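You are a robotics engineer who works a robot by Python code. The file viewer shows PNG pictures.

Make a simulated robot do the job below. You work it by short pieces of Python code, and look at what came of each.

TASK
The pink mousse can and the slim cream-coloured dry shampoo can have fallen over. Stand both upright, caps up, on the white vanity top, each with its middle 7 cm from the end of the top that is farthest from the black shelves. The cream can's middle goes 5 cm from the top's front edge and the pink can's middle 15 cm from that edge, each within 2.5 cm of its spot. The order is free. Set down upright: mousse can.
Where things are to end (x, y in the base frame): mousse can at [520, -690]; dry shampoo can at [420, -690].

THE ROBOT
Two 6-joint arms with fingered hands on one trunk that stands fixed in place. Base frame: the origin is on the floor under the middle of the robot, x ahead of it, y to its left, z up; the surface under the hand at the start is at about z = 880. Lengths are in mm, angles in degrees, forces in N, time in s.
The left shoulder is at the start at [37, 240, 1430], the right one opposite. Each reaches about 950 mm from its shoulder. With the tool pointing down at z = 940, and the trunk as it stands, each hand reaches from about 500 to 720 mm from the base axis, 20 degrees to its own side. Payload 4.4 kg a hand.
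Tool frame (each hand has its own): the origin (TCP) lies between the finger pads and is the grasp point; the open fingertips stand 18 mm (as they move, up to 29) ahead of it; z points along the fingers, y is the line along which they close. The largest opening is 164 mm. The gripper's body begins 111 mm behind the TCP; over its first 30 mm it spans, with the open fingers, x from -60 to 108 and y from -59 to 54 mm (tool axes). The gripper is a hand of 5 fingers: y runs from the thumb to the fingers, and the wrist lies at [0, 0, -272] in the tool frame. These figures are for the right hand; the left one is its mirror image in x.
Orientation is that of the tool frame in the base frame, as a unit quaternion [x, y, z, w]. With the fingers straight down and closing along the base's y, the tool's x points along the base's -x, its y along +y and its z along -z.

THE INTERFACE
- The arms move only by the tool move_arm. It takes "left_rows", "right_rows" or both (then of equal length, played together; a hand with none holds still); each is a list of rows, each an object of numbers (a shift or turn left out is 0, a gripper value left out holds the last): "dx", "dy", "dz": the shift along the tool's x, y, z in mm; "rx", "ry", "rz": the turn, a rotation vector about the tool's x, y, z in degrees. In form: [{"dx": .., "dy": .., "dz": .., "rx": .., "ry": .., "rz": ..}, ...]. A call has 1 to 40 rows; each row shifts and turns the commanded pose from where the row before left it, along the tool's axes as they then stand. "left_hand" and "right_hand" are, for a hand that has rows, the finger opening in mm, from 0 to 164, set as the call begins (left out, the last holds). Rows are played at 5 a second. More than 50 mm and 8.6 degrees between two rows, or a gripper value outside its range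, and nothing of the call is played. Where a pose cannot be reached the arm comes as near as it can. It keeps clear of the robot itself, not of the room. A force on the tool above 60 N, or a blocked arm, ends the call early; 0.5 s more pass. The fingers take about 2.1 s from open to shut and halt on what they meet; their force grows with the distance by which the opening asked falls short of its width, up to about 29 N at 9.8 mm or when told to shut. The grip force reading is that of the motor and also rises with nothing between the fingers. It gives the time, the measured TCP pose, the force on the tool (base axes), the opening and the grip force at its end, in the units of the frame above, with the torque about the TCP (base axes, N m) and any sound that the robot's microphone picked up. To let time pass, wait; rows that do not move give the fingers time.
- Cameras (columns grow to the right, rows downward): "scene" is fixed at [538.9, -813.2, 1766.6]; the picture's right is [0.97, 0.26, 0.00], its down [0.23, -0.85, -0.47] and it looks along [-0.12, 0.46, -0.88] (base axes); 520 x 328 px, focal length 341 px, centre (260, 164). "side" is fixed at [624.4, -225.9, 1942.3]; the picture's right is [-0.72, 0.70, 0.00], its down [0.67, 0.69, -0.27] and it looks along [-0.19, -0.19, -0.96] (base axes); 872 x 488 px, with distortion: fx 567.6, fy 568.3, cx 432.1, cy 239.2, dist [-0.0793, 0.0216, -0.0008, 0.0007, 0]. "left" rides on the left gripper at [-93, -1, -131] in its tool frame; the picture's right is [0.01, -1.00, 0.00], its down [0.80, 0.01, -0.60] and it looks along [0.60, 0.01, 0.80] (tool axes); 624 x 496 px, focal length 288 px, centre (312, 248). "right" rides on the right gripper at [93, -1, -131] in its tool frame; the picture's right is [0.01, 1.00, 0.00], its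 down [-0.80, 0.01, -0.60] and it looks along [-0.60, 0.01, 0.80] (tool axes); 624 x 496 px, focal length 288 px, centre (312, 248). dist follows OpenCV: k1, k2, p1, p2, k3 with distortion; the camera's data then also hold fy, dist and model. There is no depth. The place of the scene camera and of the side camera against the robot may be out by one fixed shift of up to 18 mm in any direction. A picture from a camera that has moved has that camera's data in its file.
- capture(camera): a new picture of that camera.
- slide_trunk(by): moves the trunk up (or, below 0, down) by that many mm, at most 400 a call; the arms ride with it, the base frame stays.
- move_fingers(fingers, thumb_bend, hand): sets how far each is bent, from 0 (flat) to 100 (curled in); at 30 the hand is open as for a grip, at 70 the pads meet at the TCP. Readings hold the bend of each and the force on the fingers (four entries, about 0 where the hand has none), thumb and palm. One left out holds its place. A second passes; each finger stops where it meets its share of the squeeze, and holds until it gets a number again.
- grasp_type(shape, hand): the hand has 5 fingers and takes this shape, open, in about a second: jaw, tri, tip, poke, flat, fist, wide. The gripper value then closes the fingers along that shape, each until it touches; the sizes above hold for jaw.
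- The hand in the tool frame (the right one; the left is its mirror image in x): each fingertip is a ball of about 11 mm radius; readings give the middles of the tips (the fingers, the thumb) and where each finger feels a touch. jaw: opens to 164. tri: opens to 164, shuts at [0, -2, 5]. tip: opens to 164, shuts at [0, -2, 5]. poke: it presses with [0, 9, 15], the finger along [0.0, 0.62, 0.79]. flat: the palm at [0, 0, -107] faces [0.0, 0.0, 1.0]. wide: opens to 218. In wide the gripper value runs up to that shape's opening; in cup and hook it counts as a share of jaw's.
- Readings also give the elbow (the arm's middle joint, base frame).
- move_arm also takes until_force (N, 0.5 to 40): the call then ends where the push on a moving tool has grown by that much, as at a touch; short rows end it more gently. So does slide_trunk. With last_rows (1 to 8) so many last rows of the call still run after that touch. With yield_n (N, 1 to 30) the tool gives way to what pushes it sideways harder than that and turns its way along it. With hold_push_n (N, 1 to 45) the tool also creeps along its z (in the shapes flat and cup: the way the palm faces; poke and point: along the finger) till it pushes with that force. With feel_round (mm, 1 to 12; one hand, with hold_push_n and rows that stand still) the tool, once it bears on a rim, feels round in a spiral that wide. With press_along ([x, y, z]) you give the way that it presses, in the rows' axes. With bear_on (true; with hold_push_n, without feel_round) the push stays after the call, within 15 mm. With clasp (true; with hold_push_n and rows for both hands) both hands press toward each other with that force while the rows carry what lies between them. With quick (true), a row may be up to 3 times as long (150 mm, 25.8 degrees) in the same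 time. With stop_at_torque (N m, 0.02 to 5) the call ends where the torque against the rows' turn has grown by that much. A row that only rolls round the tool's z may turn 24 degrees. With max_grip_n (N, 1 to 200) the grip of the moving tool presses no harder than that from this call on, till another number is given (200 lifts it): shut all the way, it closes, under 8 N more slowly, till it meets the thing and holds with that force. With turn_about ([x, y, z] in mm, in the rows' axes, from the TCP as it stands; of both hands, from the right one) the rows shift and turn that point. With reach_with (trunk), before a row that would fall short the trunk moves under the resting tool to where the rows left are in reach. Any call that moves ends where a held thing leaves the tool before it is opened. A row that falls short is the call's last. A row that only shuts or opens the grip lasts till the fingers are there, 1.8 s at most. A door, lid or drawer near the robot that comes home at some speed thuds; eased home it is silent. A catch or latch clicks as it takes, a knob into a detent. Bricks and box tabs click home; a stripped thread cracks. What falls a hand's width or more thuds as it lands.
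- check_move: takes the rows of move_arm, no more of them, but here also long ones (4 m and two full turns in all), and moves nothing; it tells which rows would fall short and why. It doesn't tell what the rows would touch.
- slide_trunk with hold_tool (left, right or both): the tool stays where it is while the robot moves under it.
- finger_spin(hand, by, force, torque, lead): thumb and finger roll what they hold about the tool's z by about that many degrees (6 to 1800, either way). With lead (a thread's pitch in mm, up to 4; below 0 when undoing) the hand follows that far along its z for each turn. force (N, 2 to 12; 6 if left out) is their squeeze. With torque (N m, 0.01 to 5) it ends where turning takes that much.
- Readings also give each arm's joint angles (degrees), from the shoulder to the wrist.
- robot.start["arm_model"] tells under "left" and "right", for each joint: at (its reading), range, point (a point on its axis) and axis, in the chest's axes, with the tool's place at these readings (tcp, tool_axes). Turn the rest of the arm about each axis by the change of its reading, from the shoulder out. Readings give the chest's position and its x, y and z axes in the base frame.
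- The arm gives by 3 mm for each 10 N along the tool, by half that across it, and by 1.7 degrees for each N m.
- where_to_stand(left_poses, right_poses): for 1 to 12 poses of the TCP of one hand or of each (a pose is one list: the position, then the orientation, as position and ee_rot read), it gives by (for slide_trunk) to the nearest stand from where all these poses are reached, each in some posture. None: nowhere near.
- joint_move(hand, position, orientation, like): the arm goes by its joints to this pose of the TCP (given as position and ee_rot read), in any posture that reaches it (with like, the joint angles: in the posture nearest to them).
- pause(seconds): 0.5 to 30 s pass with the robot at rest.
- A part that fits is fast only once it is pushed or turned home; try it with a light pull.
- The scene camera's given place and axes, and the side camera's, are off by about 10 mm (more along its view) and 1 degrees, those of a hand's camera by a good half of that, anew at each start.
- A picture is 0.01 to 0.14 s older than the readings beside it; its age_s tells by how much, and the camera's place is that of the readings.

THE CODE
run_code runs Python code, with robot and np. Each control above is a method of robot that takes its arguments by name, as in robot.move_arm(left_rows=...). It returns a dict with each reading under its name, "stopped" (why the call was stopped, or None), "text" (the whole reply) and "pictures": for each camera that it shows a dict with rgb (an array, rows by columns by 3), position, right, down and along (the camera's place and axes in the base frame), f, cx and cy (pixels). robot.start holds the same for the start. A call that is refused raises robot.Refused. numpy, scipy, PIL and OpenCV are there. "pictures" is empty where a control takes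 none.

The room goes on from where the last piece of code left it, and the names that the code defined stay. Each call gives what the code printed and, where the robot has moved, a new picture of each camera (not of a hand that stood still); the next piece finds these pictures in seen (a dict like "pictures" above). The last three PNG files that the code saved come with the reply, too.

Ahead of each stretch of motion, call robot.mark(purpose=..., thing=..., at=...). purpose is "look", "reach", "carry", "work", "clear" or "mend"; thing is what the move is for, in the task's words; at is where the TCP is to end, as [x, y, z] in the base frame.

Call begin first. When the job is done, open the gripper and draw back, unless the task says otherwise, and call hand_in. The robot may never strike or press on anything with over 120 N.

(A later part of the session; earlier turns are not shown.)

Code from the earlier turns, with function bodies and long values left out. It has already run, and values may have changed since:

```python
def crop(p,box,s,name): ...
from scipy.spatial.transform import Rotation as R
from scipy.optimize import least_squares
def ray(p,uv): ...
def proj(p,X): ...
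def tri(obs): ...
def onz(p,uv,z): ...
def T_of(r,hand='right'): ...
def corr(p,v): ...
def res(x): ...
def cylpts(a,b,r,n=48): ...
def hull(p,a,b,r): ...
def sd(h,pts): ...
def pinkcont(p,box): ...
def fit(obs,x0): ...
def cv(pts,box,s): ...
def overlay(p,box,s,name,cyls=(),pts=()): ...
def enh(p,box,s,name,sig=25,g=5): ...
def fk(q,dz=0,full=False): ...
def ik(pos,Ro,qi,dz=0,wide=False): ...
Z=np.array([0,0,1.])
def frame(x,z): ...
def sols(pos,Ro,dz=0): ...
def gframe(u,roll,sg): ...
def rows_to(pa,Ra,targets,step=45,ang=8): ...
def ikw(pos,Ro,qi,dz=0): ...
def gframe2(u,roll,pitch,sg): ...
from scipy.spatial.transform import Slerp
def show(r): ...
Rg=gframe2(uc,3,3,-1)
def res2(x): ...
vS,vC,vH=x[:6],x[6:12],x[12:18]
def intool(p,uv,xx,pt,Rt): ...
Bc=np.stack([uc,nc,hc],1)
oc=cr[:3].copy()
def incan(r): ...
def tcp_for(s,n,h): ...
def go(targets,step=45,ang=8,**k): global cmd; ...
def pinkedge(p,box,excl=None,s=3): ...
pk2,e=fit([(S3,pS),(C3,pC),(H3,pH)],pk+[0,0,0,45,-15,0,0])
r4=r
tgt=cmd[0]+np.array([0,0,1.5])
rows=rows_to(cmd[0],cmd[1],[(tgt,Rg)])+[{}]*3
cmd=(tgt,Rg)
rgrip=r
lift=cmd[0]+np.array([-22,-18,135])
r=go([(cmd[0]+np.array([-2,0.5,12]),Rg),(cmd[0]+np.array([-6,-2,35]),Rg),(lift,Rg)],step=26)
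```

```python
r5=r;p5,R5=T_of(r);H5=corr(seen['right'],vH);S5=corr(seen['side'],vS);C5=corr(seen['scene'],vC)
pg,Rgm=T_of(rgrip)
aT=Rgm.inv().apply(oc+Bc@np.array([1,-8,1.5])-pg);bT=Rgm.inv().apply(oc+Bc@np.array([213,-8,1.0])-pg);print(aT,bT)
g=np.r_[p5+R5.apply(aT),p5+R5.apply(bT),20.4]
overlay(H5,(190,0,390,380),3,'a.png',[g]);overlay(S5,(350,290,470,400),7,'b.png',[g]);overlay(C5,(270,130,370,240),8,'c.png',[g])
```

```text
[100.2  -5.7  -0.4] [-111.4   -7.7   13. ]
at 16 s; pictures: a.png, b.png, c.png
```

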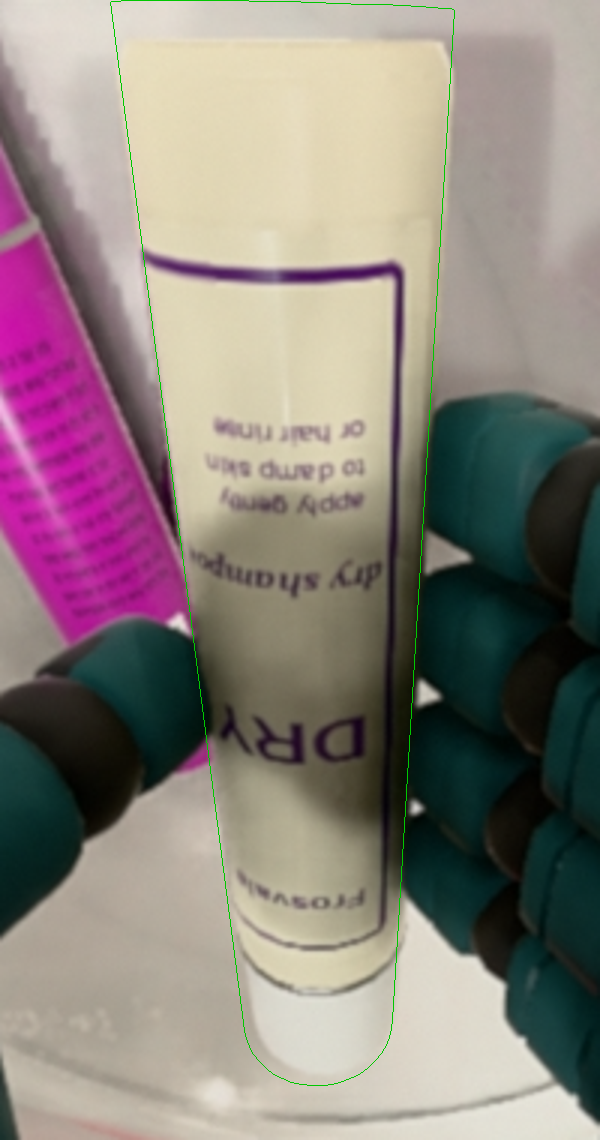

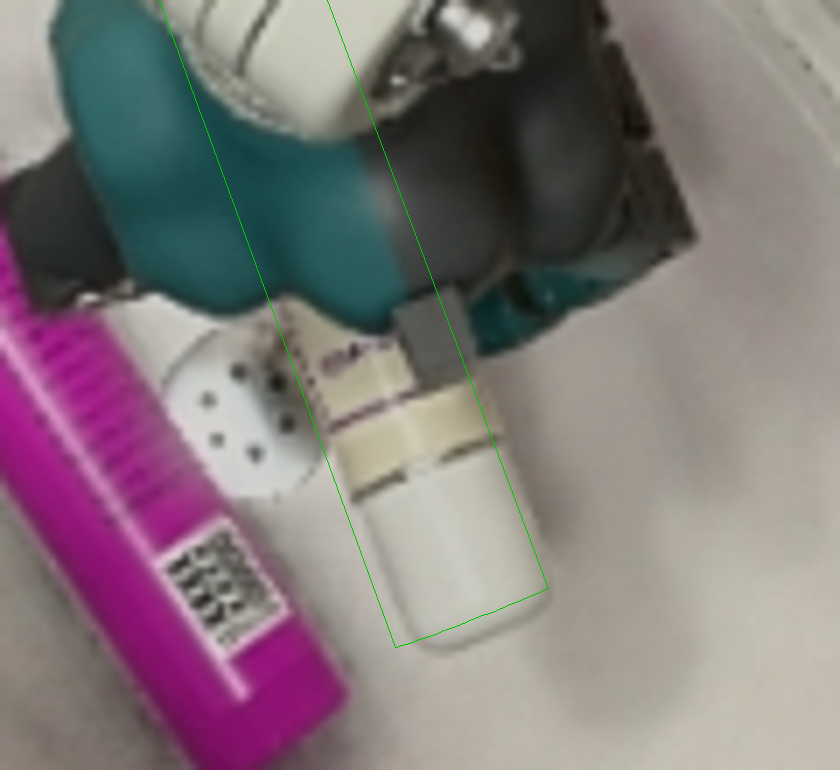

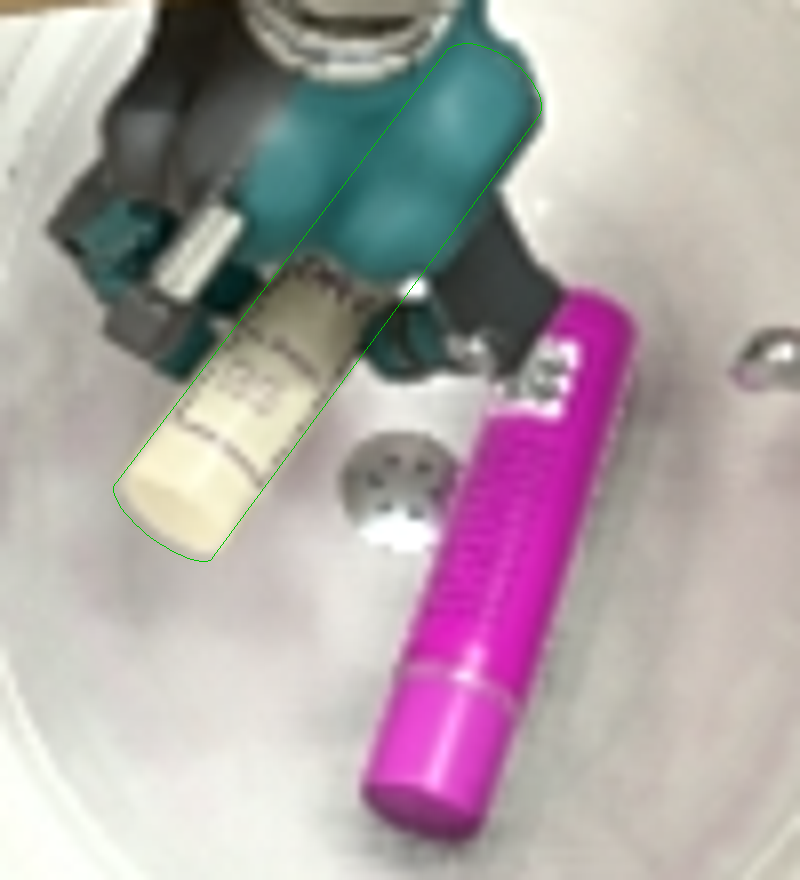

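```python
e5=cv([(128,45),(200,40),(300,40),(440,43),(450,70),(443,220),(425,540),(403,925),(118,90),(140,250),(185,570),(237,925),(315,1075)],(190,0),3)
s5=cv([(352,498),(295,330),(503,437),(470,360),(450,655),(500,635)],(350,290),7)
c5=cv([(115,492),(150,540),(205,562),(265,485),(340,385),(175,410),(270,290)],(270,130),8)
g5,e=fit([(H5,e5),(S5,s5),(C5,c5)],g);aT,bT=R5.inv().apply(g5[:3]-p5),R5.inv().apply(g5[3:6]-p5);print(aT,bT,g5[6],e)
axT=(bT-aT)/np.linalg.norm(bT-aT);print(axT*100)
OBS={'brown':((665,-722,880),(665,-722,1042),32),'green':((710,-667,880),(710,-667,1013),26),'blue':((761,-593,880),(761,-593,1048),25),'white':((808,-533,880),(808,-533,1037),28),'tap':((720,-359,935),(850,-359,960),20),'lever':((749,-359,960),(850,-359,990),15)}
def segd(P_,a,b):
    a=np.array(a,float);b=np.array(b,float);t=np.clip((P_-a)@(b-a)/((b-a)@(b-a)),0,1);return np.linalg.norm(P_-a-np.outer(t,b-a),axis=1)
def handpts(a=None,b=None,rc=22,w=45):
    pts=[(x_,y_,z_,13) for x_ in(-45,0,45) for y_,z_ in((w/2+12,6),(w/4+45,-25),(75,-58),(55,-111),(45,-165))]
    pts+=[(0,-w/2-14,4,14),(0,-w/4-45,-20,16),(0,-75,-53,20),(-45,-45,-120,18),(45,-45,-120,18),(95,0,-133,18),(112,0,-152,18),(0,0,-200,45),(0,0,-272,65)]
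    if a is not None: pts+=[tuple(a+(b-a)*t)+(rc,) for t in np.linspace(0,1,8)]
    return np.array(pts,float)
def clear(p,Rm,hp,obs=OBS):
    W=p+hp[:,:3]@np.array(Rm).T
    d={k:(segd(W,a,b)-hp[:,3]-r_).min() for k,(a,b,r_) in obs.items()}
    over=(W[:,0]+hp[:,3]>370)&(W[:,1]+hp[:,3]>-760)
    k=min(d,key=d.get);return k,round(d[k]),'top',round((W[over,2]-hp[over,3]).min()-880) if over.any() else None,'xmax',round((W[:,0]+hp[:,3]).max())
def place_pose(xy,zb,hd,aT,axT):
    zt=np.array([0,0,1.]);ft=zt-axT*(axT@zt);ft/=np.linalg.norm(ft)
    Mt=np.stack([ft,np.cross(axT,ft),axT],1);f=np.array([np.cos(np.radians(hd)),np.sin(np.radians(hd)),0])
    Rm=np.stack([f,np.cross(Z,f),Z],1)@Mt.T
    return np.array([xy[0],xy[1],zb])-Rm@aT,Rm
hp=handpts(aT,bT)
q5=np.array(r5['right_joint angles'])
for hd in (-25,-40):
    pp,Rp=place_pose((420,-690),925,hd,aT,axT);qp,e=ikw(pp,Rp,[-24,43,0,102,-62,-48,19],-80);print(hd,pp,qp,e)
    for t in np.linspace(0,1,11):
        p,Rm,pts=fk(q5+(qp-q5)*t,-80,True);d=(pp-p5)/np.linalg.norm(pp-p5);v=p-p5
        print('  ',round(t,1),p,Rm[:,2]*10,'off',round(np.linalg.norm(v-(v@d)*d)),clear(p,Rm,hp))
    print(robot.check_move(right_rows=rows_to(cmd[0],cmd[1],[(pp,Rp)]))['text'])
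```

```text
[96.7 -6.2  2.5] [-117.1   -6.1   20.7] 21.10366007926288 0.6624810752383955
[-99.6   0.1   8.4]
-25 [ 412.9 -679.9 1021.2] [-31.6  53.4   0.   96.2 -91.3 -37.1  58.9] 0.0
   0.0 [ 562.5 -365.8  932.3] [  0.7   0.3 -10. ] off 10 ('tap', 73, 'top', 16, 'xmax', 648)
   0.1 [ 580.1 -373.1  902.2] [ 2.3  1.1 -9.7] off 24 ('tap', 66, 'top', -21, 'xmax', 661)
   0.2 [ 592.6 -382.5  884.6] [ 3.9  1.7 -9. ] off 48 ('tap', 55, 'top', -52, 'xmax', 680)
   0.3 [ 599.3 -396.5  878.6] [ 5.4  2.1 -8.1] off 62 ('tap', 30, 'top', -72, 'xmax', 691)
   0.4 [ 599.7 -417.1  882.8] [ 6.8  2.2 -7. ] off 69 ('tap', 11, 'top', -81, 'xmax', 692)
   0.5 [ 592.8 -445.5  895.5] [ 8.   1.9 -5.7] off 71 ('tap', 35, 'top', -79, 'xmax', 683)
   0.6 [ 577.4 -482.1  914.5] [ 8.9  1.2 -4.3] off 69 ('tap', 94, 'top', -70, 'xmax', 662)
   0.7 [ 552.5 -526.1  938. ] [ 9.6  0.2 -2.9] off 62 ('blue', 133, 'top', -53, 'xmax', 627)
   0.8 [ 517.2 -575.7  964.2] [ 9.8 -1.2 -1.6] off 50 ('brown', 136, 'top', -31, 'xmax', 579)
   0.9 [ 470.6 -628.1  992.1] [ 9.6 -2.7 -0.3] off 30 ('brown', 145, 'top', -6, 'xmax', 517)
   1.0 [ 412.9 -679.9 1021.2] [ 9.  -4.2  0.8] off 0 ('brown', 193, 'top', 23, 'xmax', 449)
right hand would fall short: row 10, 11, 12, 13, 14, 15, 16 (row 10: joint 4 at its end (1 is at the shoulder); short by 12.0 mm and 4.0 degrees; another posture of the arm reaches the last pose; with reach_with the robot looks for a place from which the rows are in reach)
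right fingertips at the last pose, as now bent (base frame): [[434.0, -664.0, 978.0], [432.0, -663.0, 1007.0], [431.0, -661.0, 1035.0], [429.0, -661.0, 1064.0], [402.0, -715.0, 1021.0]]
-40 [ 415.8 -678.4 1021.2] [-26.1  45.    0.  101.8 -70.9 -45.6  29. ] 0.0
   0.0 [ 562.5 -365.8  932.3] [  0.7   0.3 -10. ] off 10 ('tap', 73, 'top', 16, 'xmax', 648)
   0.1 [ 588.5 -350.8  910. ] [ 2.6  1.6 -9.5] off 13 ('tap', 51, 'top', -17, 'xmax', 663)
   0.2 [ 609.  -338.6  904.5] [ 4.3  2.8 -8.6] off 24 ('tap', 37, 'top', -39, 'xmax', 681)
   0.3 [ 623.3 -335.   913.6] [ 6.   3.5 -7.2] off 35 ('tap', 33, 'top', -45, 'xmax', 694)
   0.4 [ 630.5 -345.1  933.3] [ 7.5  3.7 -5.5] off 50 ('tap', 31, 'top', -38, 'xmax', 698)
   0.5 [ 629.1 -371.5  958.6] [ 8.7  3.2 -3.8] off 68 ('tap', 42, 'top', -23, 'xmax', 692)
   0.6 [ 617.  -414.8  984.1] [ 9.5  2.1 -2.1] off 83 ('tap', 77, 'top', -5, 'xmax', 675)
   0.7 [ 591.9 -472.6 1005.2] [10.   0.4 -0.8] off 87 ('tap', 125, 'top', 11, 'xmax', 643)
   0.8 [ 551.  -540.4 1018.7] [ 9.8 -1.8  0.2] off 77 ('brown', 140, 'top', 8, 'xmax', 594)
   0.9 [ 492.6 -611.5 1023.5] [ 9.1 -4.2  0.7] off 48 ('brown', 139, 'top', 3, 'xmax', 527)
   1.0 [ 415.8 -678.4 1021.2] [ 7.6 -6.4  0.8] off 0 ('brown', 184, 'top', 23, 'xmax', 458)
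right hand would fall short: row 10, 11, 12, 13, 14, 15, 16, 17 (row 10: joint 4 at its end (1 is at the shoulder); short by 16.0 mm and 6.0 degrees; another posture of the arm reaches the last pose; with reach_with the robot looks for a place from which the rows are in reach)
right fingertips at the last pose, as now bent (base frame): [[440.0, -668.0, 978.0], [439.0, -667.0, 1007.0], [438.0, -665.0, 1035.0], [437.0, -663.0, 1064.0], [396.0, -709.0, 1021.0]]
at 16 s; pictures: scene, side
```

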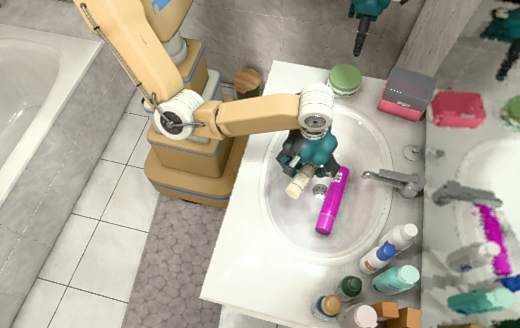

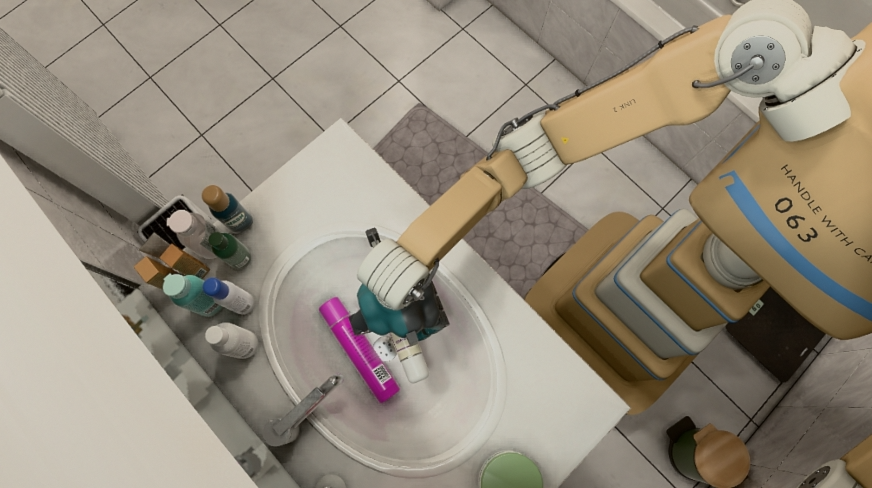

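```python
def ikpos(pos,q,dz):
    q=np.array(q,float)
    def f(v):
        qq=q.copy();qq[[0,1,3]]=v;return fk(qq,dz)[0]-pos
    s=least_squares(f,q[[0,1,3]]);q[[0,1,3]]=s.x;return q
print('model err',fk(q5,-80)[0]-p5,np.degrees((R.from_matrix(fk(q5,-80)[1])*R5.inv()).as_rotvec()))
pp,Rp=place_pose((420,-690),935,-40,aT,axT);qp,e=ikw(pp,Rp,[-24,43,0,102,-62,-48,19],-80);print(pp,qp)
for f_,M in ((0.35,(555,-420,1030)),(0.45,(555,-450,1050))):
    qm=ikpos(np.array(M,float),q5+(qp-q5)*f_,-80);pm,Rm_=fk(qm,-80);print('M',qm,Rm_[:,2]*10)
    sl=Slerp([0,1],R.from_matrix([cmd[1],Rm_]));q=q5
    for t in np.linspace(0,1,6):
        p=cmd[0]+(pm-cmd[0])*t;q,e=ikw(p,sl(t).as_matrix(),q,-80);print('  rows',p,q,clear(p,sl(t).as_matrix(),hp))
    for t in np.linspace(0,1,9):
        p,Rm,pts=fk(qm+(qp-qm)*t,-80,True)
        print('  joint',p,Rm[:,2]*10,clear(p,Rm,hp),pts[3])
```

```text
model err [-5.7  2.8  8. ] [-0.1 -0.7 -0.1]
[ 415.8 -678.4 1031.2] [-26.7  46.5   0.  103.4 -68.6 -46.5  27.8]
M [   0.3   61.4    0.   111.9 -120.7   54.9   28.6] [ 6.9  1.9 -7. ]
  rows [ 565.5 -366.   924. ] [  30.7   28.2    0.    82.3 -149.9  108.4   28.1] ('tap', 66, 'top', 8, 'xmax', 651)
  rows [ 563.4 -376.8  945.2] [  25.2   33.1    0.    92.1 -143.8  103.3   28.9] ('tap', 86, 'top', 31, 'xmax', 642)
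  rows [ 561.3 -387.6  966.4] [  19.6   39.1    0.    99.8 -137.5   95.3   29.7] ('tap', 97, 'top', 47, 'xmax', 631)
  rows [ 559.2 -398.4  987.6] [  13.7   46.     0.   105.7 -131.3   84.4   30.1] ('tap', 107, 'top', 64, 'xmax', 619)
  rows [ 557.1 -409.2 1008.8] [   7.2   53.7    0.   109.7 -125.7   70.7   29.9] ('tap', 121, 'top', 80, 'xmax', 609)
  rows [ 555. -420. 1030.] [   0.3   61.4    0.   111.9 -120.7   54.9   28.6] ('tap', 139, 'top', 97, 'xmax', 599)
  joint [ 555. -420. 1030.] [ 6.9  1.9 -7. ] ('tap', 139, 'top', 97, 'xmax', 599) [  52.9 -553.1 1173.9]
  joint [ 563.7 -394.7 1036.4] [ 7.7  3.  -5.7] ('tap', 137, 'top', 91, 'xmax', 606) [  36.2 -547.9 1162.6]
  joint [ 570.2 -387.6 1050.4] [ 8.4  3.5 -4.1] ('tap', 135, 'top', 89, 'xmax', 612) [  18.6 -542.  1152.5]
  joint [ 573.3 -401.1 1066.5] [ 9.1  3.2 -2.4] ('tap', 141, 'top', 93, 'xmax', 615) [   0.2 -535.5 1143.6]
  joint [ 569.9 -434.7 1079. ] [ 9.7  2.2 -1. ] ('tap', 154, 'top', 95, 'xmax', 611) [ -18.9 -528.4 1136.1]
  joint [ 556.3 -485.5 1083.4] [10.   0.5  0.2] ('green', 157, 'top', 78, 'xmax', 596) [ -38.6 -520.6 1130. ]
  joint [ 528.1 -548.1 1076.7] [ 9.8 -1.7  0.8] ('brown', 142, 'top', 57, 'xmax', 564) [ -58.8 -512.1 1125.3]
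  joint [ 481.9 -615.1 1058.6] [ 9.1 -4.1  1. ] ('brown', 145, 'top', 53, 'xmax', 517) [ -79.3 -503.  1122.1]
  joint [ 415.8 -678.4 1031.2] [ 7.6 -6.4  0.8] ('brown', 184, 'top', 33, 'xmax', 458) [ -99.9 -493.2 1120.4]
M [  -5.8   69.9    0.   110.  -112.7   39.3   28.5] [ 7.6  2.1 -6.1]
  rows [ 565.5 -366.   924. ] [  30.7   28.2    0.    82.3 -149.9  108.4   28.1] ('tap', 66, 'top', 8, 'xmax', 651)
  rows [ 563.4 -382.8  949.2] [  24.4   34.7    0.    92.9 -142.   101.9   29.7] ('tap', 90, 'top', 33, 'xmax', 640)
  rows [ 561.3 -399.6  974.4] [  17.8   42.6    0.   100.8 -133.9   91.3   31.2] ('tap', 95, 'top', 53, 'xmax', 627)
  rows [ 559.2 -416.4  999.6] [  10.6   51.7    0.   106.3 -126.3   76.8   32. ] ('tap', 110, 'top', 73, 'xmax', 619)
  rows [ 557.1 -433.2 1024.8] [   2.5   61.2    0.   109.3 -119.5   59.    31.4] ('tap', 132, 'top', 93, 'xmax', 610)
  rows [ 555. -450. 1050.] [  -5.8   69.9    0.   110.  -112.7   39.3   28.5] ('green', 148, 'top', 113, 'xmax', 599)
  joint [ 555. -450. 1050.] [ 7.6  2.1 -6.1] ('green', 148, 'top', 113, 'xmax', 599) [  27.4 -575.5 1220. ]
  joint [ 562.4 -433.2 1057.5] [ 8.3  2.8 -4.8] ('green', 158, 'top', 109, 'xmax', 606) [  14.5 -568.8 1203.4]
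  joint [ 567.2 -432.5 1069.5] [ 8.9  3.  -3.3] ('blue', 160, 'top', 106, 'xmax', 611) [   0.5 -561.1 1187.7]
  joint [ 567.5 -448.3 1081.3] [ 9.5  2.4 -1.9] ('blue', 158, 'top', 107, 'xmax', 611) [ -14.5 -552.4 1173.2]
  joint [ 561.  -479.5 1088.9] [ 9.9  1.3 -0.6] ('green', 150, 'top', 102, 'xmax', 603) [ -30.4 -542.6 1159.8]
  joint [ 544.9 -523.1 1088.9] [10.  -0.3  0.3] ('brown', 142, 'top', 81, 'xmax', 585) [ -47.1 -531.7 1147.8]
  joint [ 516.5 -574.6 1079.3] [ 9.7 -2.3  0.9] ('brown', 132, 'top', 59, 'xmax', 553) [ -64.3 -519.9 1137.2]
  joint [ 473.8 -628.4 1059.6] [ 8.9 -4.4  1.1] ('brown', 147, 'top', 54, 'xmax', 510) [ -82.  -507.  1128.1]
  joint [ 415.8 -678.4 1031.2] [ 7.6 -6.4  0.8] ('brown', 184, 'top', 33, 'xmax', 458) [ -99.9 -493.2 1120.4]
at 16 s; pictures: none, as the robot has not moved
```

```python
qm=ikpos(np.array([560.,-440,1060]),q5+(qp-q5)*0.52,-80);pm,Rm_=fk(qm,-80);print(qm)
sl=Slerp([0,1],R.from_matrix([cmd[1],Rm_]));q=q5
for t in np.linspace(0,1,6):
    p=cmd[0]+(pm-cmd[0])*t;q,e=ikw(p,sl(t).as_matrix(),q,-80);print('  rows',p,q,clear(p,sl(t).as_matrix(),hp))
ok=True
for t in np.linspace(0,1,7):
    p,Rm=fk(qm+(qp-qm)*t,-80);c=clear(p,Rm,hp);print('  joint',p,c);ok&=c[1]>60 and c[3]>25
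c=robot.check_move(right_rows=rows_to(cmd[0],cmd[1],[(pm,Rm_)],25,7));print(c['text'])
if ok and 'every row is in reach' in c['text']:
    robot.mark(purpose='carry',thing='dry shampoo can',at=[float(v) for v in pp])
    r=go([(pm,Rm_)],25,7);show(r)
    if not r['stopped'] and r['right_grasp_force']>20:
        r=robot.joint_move(hand='right',position=[float(v) for v in pp],orientation=[float(v) for v in R.from_matrix(Rp).as_quat()],like=[float(v) for v in qp]);show(r);cmd=(pp,Rp)
```

```text
[  -9.    69.     0.   109.4 -107.1   28.4   28.4]
  rows [ 565.5 -366.   924. ] [  30.7   28.2    0.    82.3 -149.9  108.4   28.1] ('tap', 66, 'top', 8, 'xmax', 651)
  rows [ 564.4 -380.8  951.2] [  23.6   35.6    0.    93.7 -139.9  100.1   31.4] ('tap', 89, 'top', 32, 'xmax', 639)
  rows [ 563.3 -395.6  978.4] [  16.    44.4    0.   101.9 -130.5   86.8   34.1] ('tap', 96, 'top', 50, 'xmax', 632)
  rows [ 562.2 -410.4 1005.6] [   7.6   53.9    0.   107.1 -122.5   69.1   35.4] ('tap', 114, 'top', 70, 'xmax', 625)
  rows [ 561.1 -425.2 1032.8] [  -1.1   62.7    0.   109.5 -115.6   48.7   34.4] ('tap', 138, 'top', 91, 'xmax', 615)
  rows [ 560. -440. 1060.] [  -9.    69.     0.   109.4 -107.1   28.4   28.4] ('green', 154, 'top', 114, 'xmax', 603)
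  joint [ 560. -440. 1060.] ('green', 154, 'top', 114, 'xmax', 603)
  joint [ 565.8 -438.6 1073.4] ('blue', 159, 'top', 110, 'xmax', 609)
  joint [ 565.  -460.1 1086.3] ('green', 154, 'top', 109, 'xmax', 608)
  joint [ 553.7 -501.8 1091.9] ('green', 144, 'top', 95, 'xmax', 595)
  joint [ 527.3 -558.  1085.4] ('brown', 133, 'top', 69, 'xmax', 565)
  joint [ 482.  -620.1 1064.8] ('brown', 142, 'top', 59, 'xmax', 517)
  joint [ 415.8 -678.4 1031.2] ('brown', 184, 'top', 33, 'xmax', 458)
every row is in reach
right fingertips at the last pose, as now bent (base frame): [[555.0, -468.0, 1018.0], [556.0, -443.0, 1032.0], [556.0, -418.0, 1046.0], [556.0, -393.0, 1060.0], [587.0, -457.0, 1084.0]]
stopped None
t 18.2
right_position [565.9, -441.8, 1058.8]
right_ee_rot [-0.519, 0.695, -0.154, 0.473]
right_force [0.6, 1.0, -1.3]
right_torque [-0.05, -0.01, -0.03]
right_grip_width 36.6
right_grasp_force 29.2
right_bend [64.0, 58.0]
right_finger forces [4.8, 6.0, 7.3, 8.1, 24.7, 0.0]
right_fingertips [[43.8, 23.1, 6.5], [13.8, 23.4, 5.9], [-14.5, 23.1, 6.2], [-42.6, 22.7, 5.7], [0.6, -36.9, 1.8]]
right_joint angles [-9.2, 70.5, 0.0, 110.0, -106.7, 28.0, 29.8]
chest position [10.0, -3.1, 1340.4]
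right_touch [[43.1, 13.5, 7.2], [14.4, 14.6, 7.2], [-14.1, 15.5, 7.3], [-42.7, 14.8, 8.8], [0.4, -25.4, 4.8]]
right joints allow a turn about the tool's z of [140.0, -200.0]
Traceback (most recent call last):
  File "code24", line 14, in <module>
    r=robot.joint_move(hand='right',position=[float(v) for v in pp],orientation=[float(v) for v in R.from_matrix(Rp).as_quat()],like=[float(v) for v in qp]);show(r);cmd=(pp,Rp)
Refused: it found no way there; nothing moved
at 18 s; pictures: scene, right, side
```

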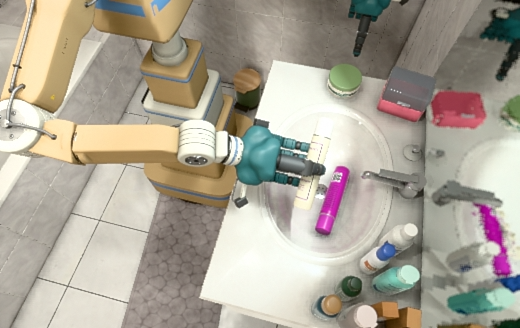

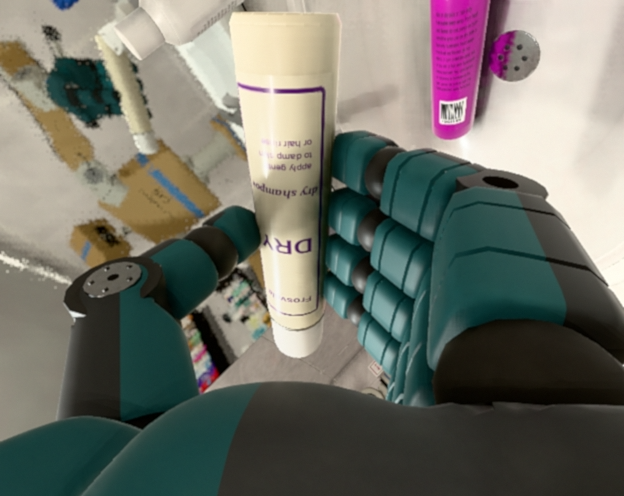

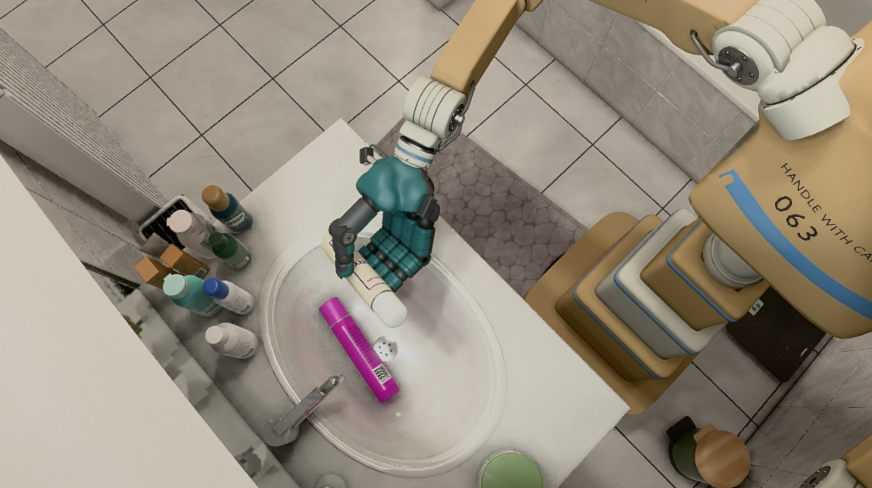

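```python
r6=r;p6,R6=T_of(r6);q6=np.array(r6['right_joint angles'])
pf,Rf=fk(q6,-80);print('model err',pf-p6,np.degrees((R.from_matrix(Rf)*R6.inv()).as_rotvec()))
def jpath(qa,qb,start,end,dz,n):
    pa,Ra=fk(qa,dz);pb,Rb=fk(qb,dz)
    ea,eb=start[0]-pa,end[0]-pb;ra=R.from_matrix(start[1]@Ra.T).as_rotvec();rb=R.from_matrix(end[1]@Rb.T).as_rotvec()
    out=[]
    for t in np.linspace(0,1,n+1)[1:]:
        p,Rm=fk(qa+(qb-qa)*t,dz);out.append((p+ea*(1-t)+eb*t,R.from_rotvec(ra*(1-t)+rb*t).as_matrix()@Rm))
    return out
qmc,_=ikw(cmd[0],cmd[1],q6,-80)
for n in (14,20):
    path=jpath(q6,qp,cmd,(pp,Rp),-80,n)
    rows=rows_to(cmd[0],cmd[1],path,48,8.4);c=robot.check_move(right_rows=rows);print(n,len(rows),c['text'],[k for k in c])
print(robot.where_to_stand(right_poses=[list(map(float,np.r_[pp,R.from_matrix(Rp).as_quat()]))])['text'])
```

```text
model err [-7.   2.7  7.4] [-0.1 -0.6 -0.1]
14 14 every row is in reach
right fingertips at the last pose, as now bent (base frame): [[441.0, -668.0, 988.0], [439.0, -667.0, 1017.0], [438.0, -665.0, 1045.0], [436.0, -664.0, 1074.0], [397.0, -709.0, 1031.0]] ['stopped', 'text', 'every row is in reach', 'right fingertips at the last pose, as now bent (base frame)', 'pictures']
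20 20 every row is in reach
right fingertips at the last pose, as now bent (base frame): [[440.0, -668.0, 988.0], [439.0, -667.0, 1017.0], [437.0, -665.0, 1045.0], [436.0, -664.0, 1074.0], [396.0, -709.0, 1031.0]] ['stopped', 'text', 'every row is in reach', 'right fingertips at the last pose, as now bent (base frame)', 'pictures']
by: 0.0
at 18 s; pictures: scene, side
```

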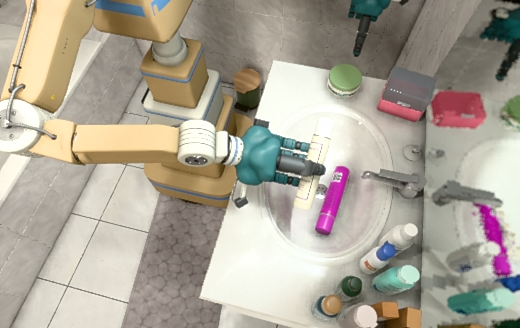

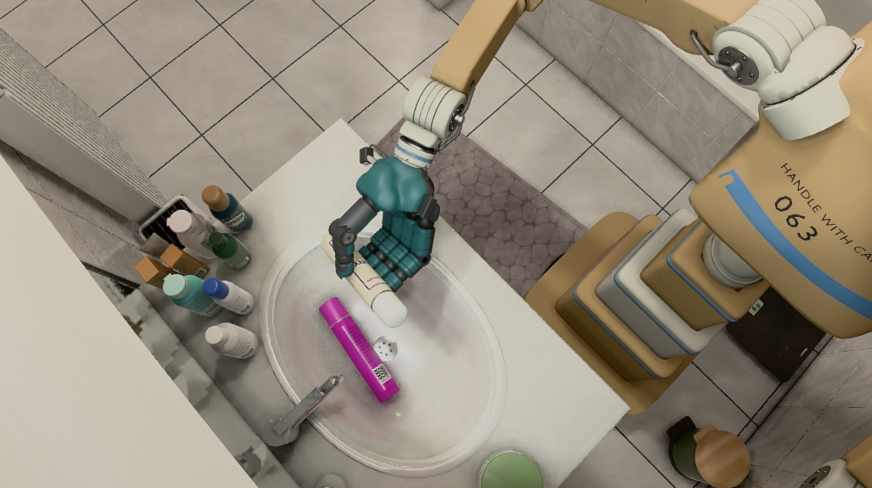

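```python
robot.mark(purpose='carry',thing='dry shampoo can',at=[float(v) for v in pp])
r=go(jpath(q6,qp,cmd,(pp,Rp),-80,15),48,8.4);show(r)
p7,R7=T_of(r);r7=r;print('base',p7+R7.apply(aT),'axis',R7.apply(axT)*100)
```

```text
stopped None
t 21.8
right_position [419.6, -680.6, 1029.3]
right_ee_rot [0.232, 0.64, -0.253, 0.687]
right_force [0.3, -1.2, -1.9]
right_torque [0.0, 0.01, 0.0]
right_grip_width 36.3
right_grasp_force 29.5
right_bend [64.0, 58.0]
right_finger forces [5.9, 6.5, 6.8, 6.6, 25.7, 0.0]
right_fingertips [[43.8, 23.1, 6.5], [13.8, 23.4, 5.9], [-14.5, 23.1, 6.2], [-42.6, 22.7, 5.7], [0.0, -36.8, 3.3]]
right_joint angles [-27.1, 47.7, 0.0, 104.5, -66.8, -47.4, 26.9]
chest position [7.8, -2.7, 1342.0]
right_touch [[42.2, 13.4, 7.3], [14.4, 14.9, 7.1], [-14.1, 13.5, 7.3], [-42.9, 14.0, 8.2], [0.4, -25.9, 4.8]]
right joints allow a turn about the tool's z of [140.0, -200.0]
base [ 422.6 -691.9  933. ] axis [  1.3  -0.3 100. ]
at 22 s; pictures: scene, right, side
```

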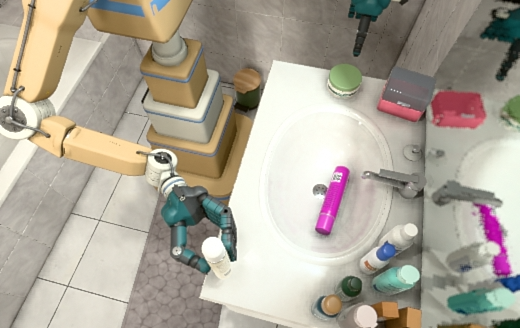

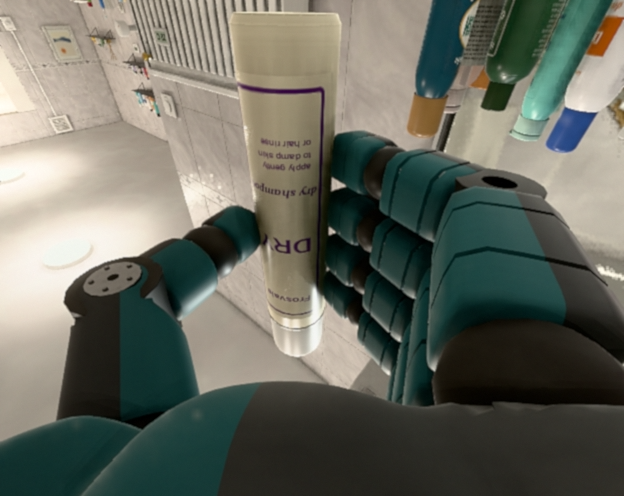

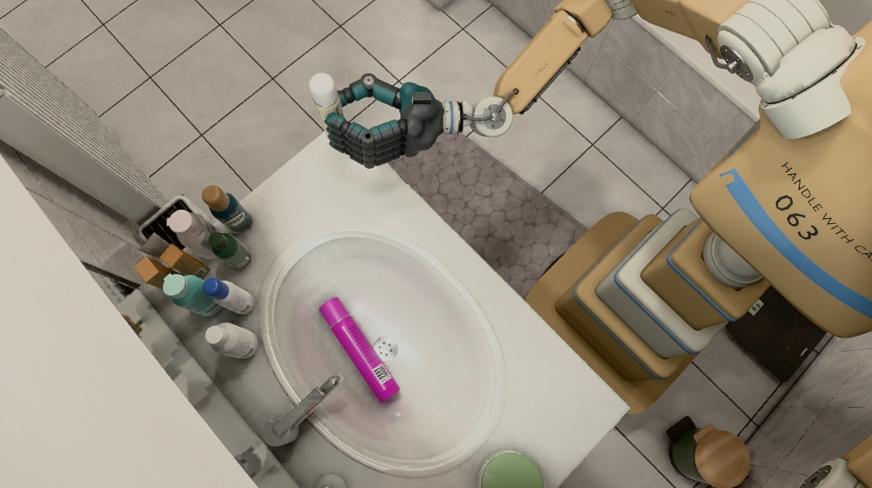

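```python
S7=corr(seen['side'],vS);C7=corr(seen['scene'],vC);H7=corr(seen['right'],vH)
g7=np.r_[p7+R7.apply(aT),p7+R7.apply(bT),20.5]
overlay(S7,(290,60,420,200),7,'a.png',[g7],[np.array([370,-760,877.])]);overlay(C7,(160,190,270,310),8,'b.png',[g7],[np.array([370,-760,877.])])
print([ (p7+R7.apply(v)).round() for v in ([93,0,-115],[125,15,-140],[110,15,-115])])
```

```text
[array([ 337., -611.,  928.]), array([ 329., -585.,  894.]), array([ 347., -601.,  911.])]
at 22 s; pictures: a.png, b.png
```

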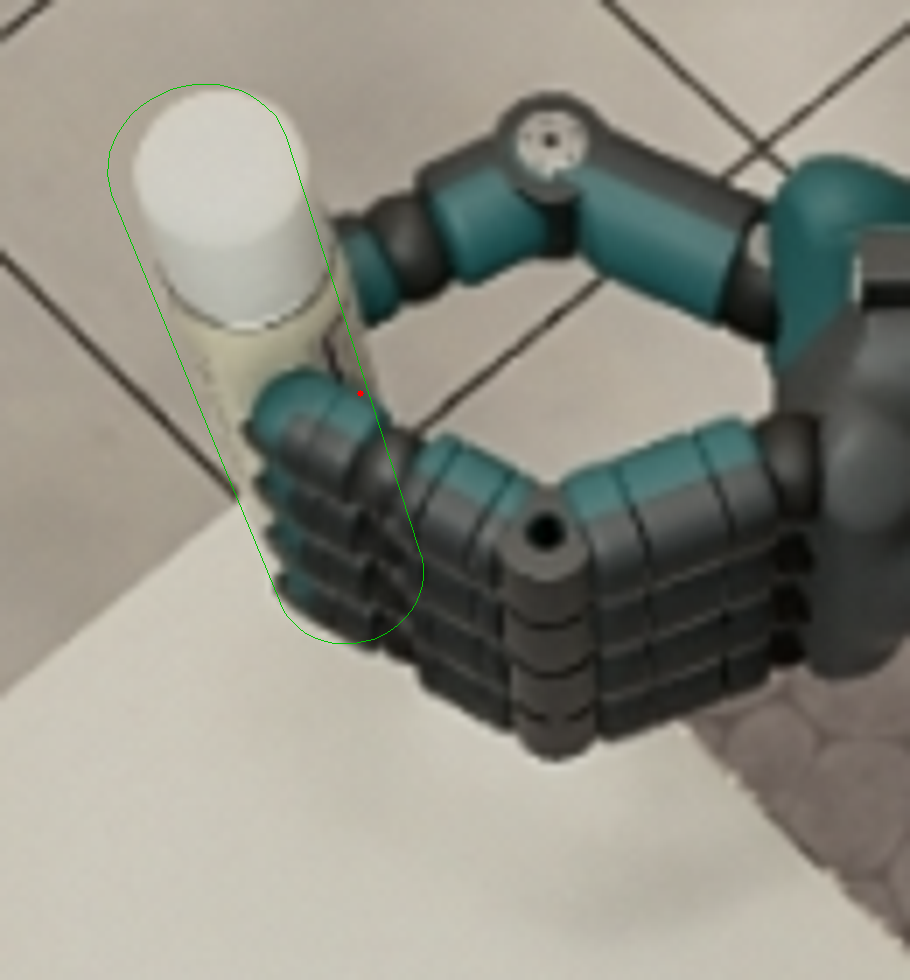

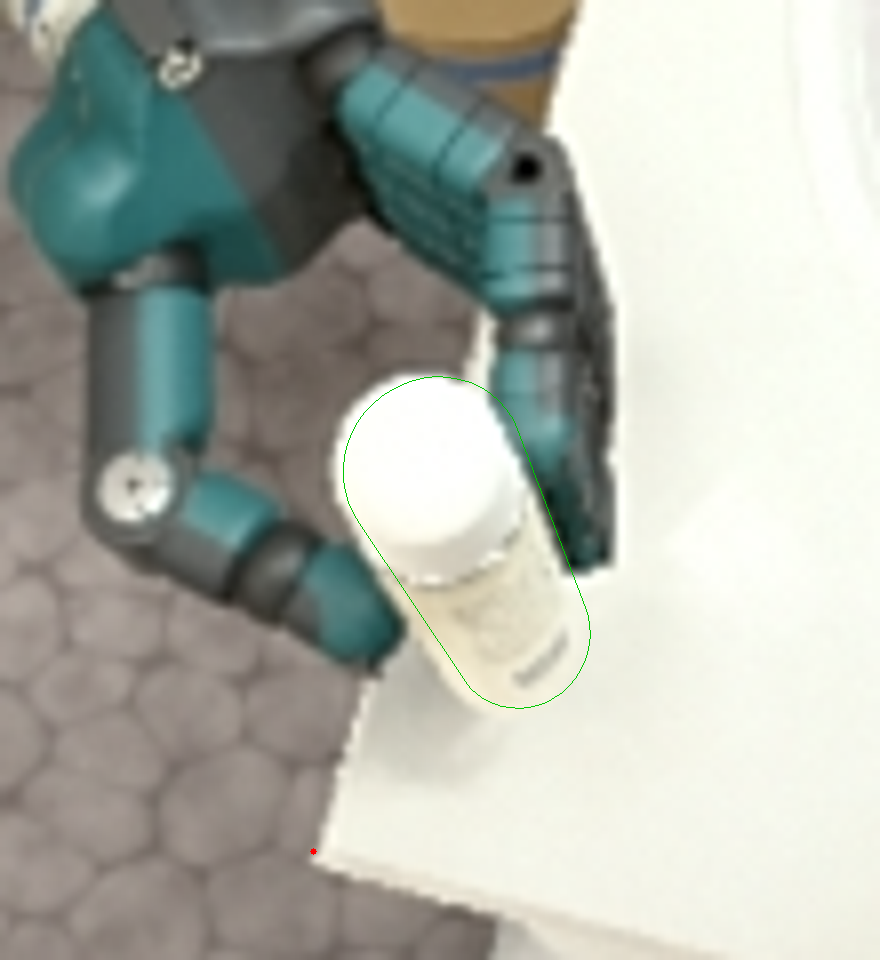

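```python
t1=cmd[0]+np.array([-1,2,-43]);t2=t1+np.array([0,0,-24])
robot.mark(purpose='carry',thing='dry shampoo can',at=[float(v) for v in t1+[0,0,-12]])
r=go([(t1,Rp)],step=15);print(r['stopped'],r['right_position'],r['right_force'])
r=go([(t2,Rp)],step=1.6,until_force=4);show(r)
p8,R8=T_of(r);r8=r;print('base',p8+R8.apply(aT),'axis',R8.apply(axT)*100)
```

```text
None [417.8, -680.2, 986.6] [0.0, -0.6, -2.5]
stopped stopped in row 10 (right hand): the force on the tool changed by as much as was asked; the commanded pose now lies on the row's line, as far along as the tool got
t 25.3
right_position [418.5, -678.0, 975.9]
right_ee_rot [0.233, 0.64, -0.254, 0.687]
right_force [0.3, -0.8, 1.9]
right_torque [0.0, -0.03, 0.02]
right_grip_width 36.6
right_grasp_force 29.1
right_bend [65.0, 58.0]
right_finger forces [6.2, 6.7, 6.9, 6.5, 26.5, 0.0]
right_fingertips [[43.8, 23.1, 6.5], [13.8, 23.4, 5.9], [-14.5, 23.1, 6.2], [-42.6, 22.7, 5.7], [0.0, -36.8, 3.3]]
right_joint angles [-24.0, 39.6, 0.0, 95.7, -79.3, -43.0, 33.7]
chest position [9.0, -1.9, 1341.5]
right_touch [[42.8, 13.7, 6.6], [14.7, 14.1, 6.8], [-14.2, 14.3, 7.3], [-43.0, 14.3, 7.9], [-0.2, -27.6, 5.6]]
right joints allow a turn about the tool's z of [140.0, -200.0]
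stopped in row 10 (right hand) the force on the tool changed by as much as was asked; the commanded pose now lies on the row's line, as far along as the tool got
base [ 421.4 -689.3  879.6] axis [  1.3  -0.3 100. ]
at 25 s; pictures: scene, right, side
```

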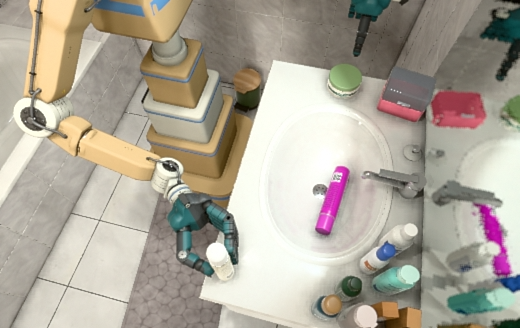

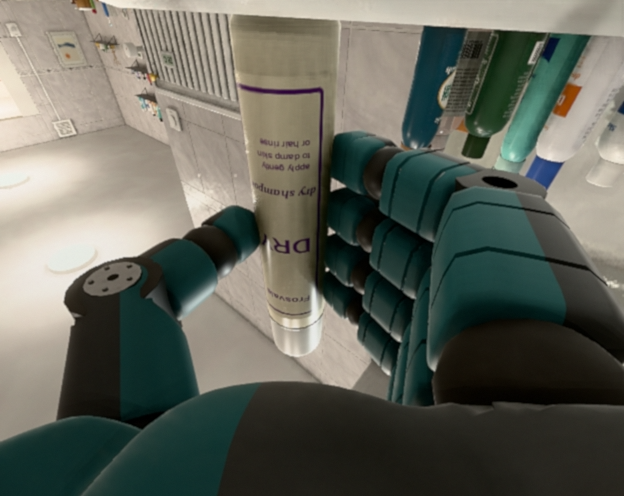

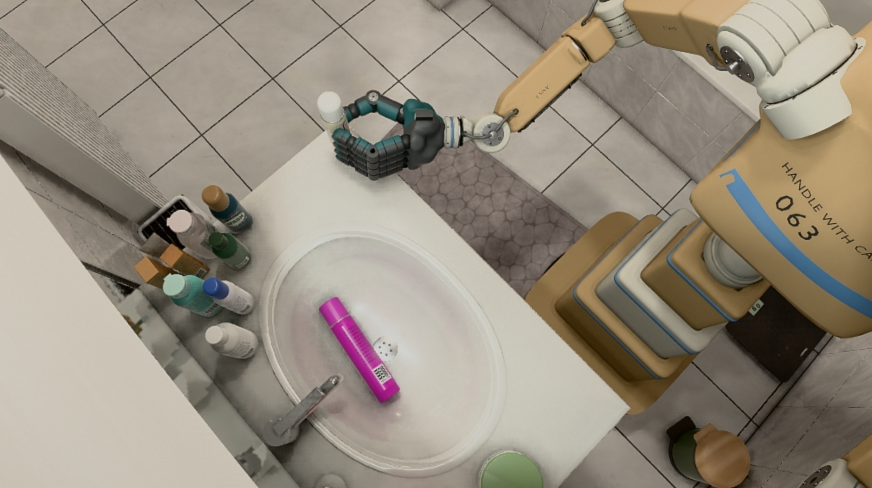

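```python
S8=corr(seen['side'],vS);C8=corr(seen['scene'],vC);H6=corr(r6['pictures']['right'],vH)
oS=pinkcont(S8,(300,280,420,420));oC=pinkcont(C8,(300,150,365,245))
oH5=pinkcont(H5,(90,0,240,215));oH5=oH5[(oH5[:,1]<195)&(oH5[:,1]>1.5)&(oH5[:,0]<228)]
oH6=pinkcont(H6,(420,0,489,150));oH6=oH6[(oH6[:,1]>3)&(oH6[:,0]<486)]
pk3,e=fit([(S8,oS),(C8,oC),(H5,oH5),(H6,oH6)],pk2);print(pk3,e,np.linalg.norm(pk3[:3]-pk3[3:6]))
print('drain',tri([(S8,(385,348.5)),(C8,(320,190.5)),(H6,(516,56))]))
overlay(H5,(80,0,290,280),3,'a.png',[pk3]);overlay(H6,(400,0,560,160),4,'b.png',[pk3]);overlay(S8,(260,280,420,440),5,'c.png',[pk3],[np.array([724,-359,935.]),np.array([749,-359,960.])])
```

```text
Traceback (most recent call last):
  File "code29", line 2, in <module>
    S8=corr(seen['side'],vS);C8=corr(seen['scene'],vC);H6=corr(r6['pictures']['right'],vH)
                                                               ~~~~~~~~~~~~~~^^^^^^^^^
KeyError: 'right'
at 25 s; pictures: none, as the robot has not moved
```

```python
print(list(r6['pictures']))
S8=corr(seen['side'],vS);C8=corr(seen['scene'],vC)
H6=dict(H5);H6['position']=p6+R6.apply(R5.inv().apply(H5['position']-p5))
for k in ('right','down','along'): H6[k]=R6.apply(R5.inv().apply(H5[k]))
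oS=pinkcont(S8,(300,280,420,420));oC=pinkcont(C8,(300,150,365,245))
oH5=pinkcont(H5,(90,0,240,215));oH5=oH5[(oH5[:,1]<195)&(oH5[:,1]>1.5)&(oH5[:,0]<228)]
oH6=np.array([(430,2),(431,60),(432,122),(452,139),(472,125),(481,60),(490,2)],float)
pk3,e=fit([(S8,oS),(C8,oC),(H5,oH5),(H6,oH6)],pk2);print(pk3,e,np.linalg.norm(pk3[:3]-pk3[3:6]))
print('drain',tri([(S8,(385,348.5)),(C8,(320,190.5)),(H6,(515,56))]))
overlay(H5,(80,0,290,280),3,'a.png',[pk3]);overlay(C8,(290,150,400,250),8,'b.png',[pk3]);overlay(S8,(260,280,420,440),5,'c.png',[pk3],[np.array([724,-359,935.]),np.array([749,-359,960.])])
```

```text
[]
[ 678.5 -284.1  787.9  645.4 -501.4  802.5   23.7] 5.387103482409057 220.2740194711045
drain (array([ 622.7, -360.6,  759. ]), array([0.7, 0.9, 1.2]))
at 25 s; pictures: a.png, b.png, c.png
```

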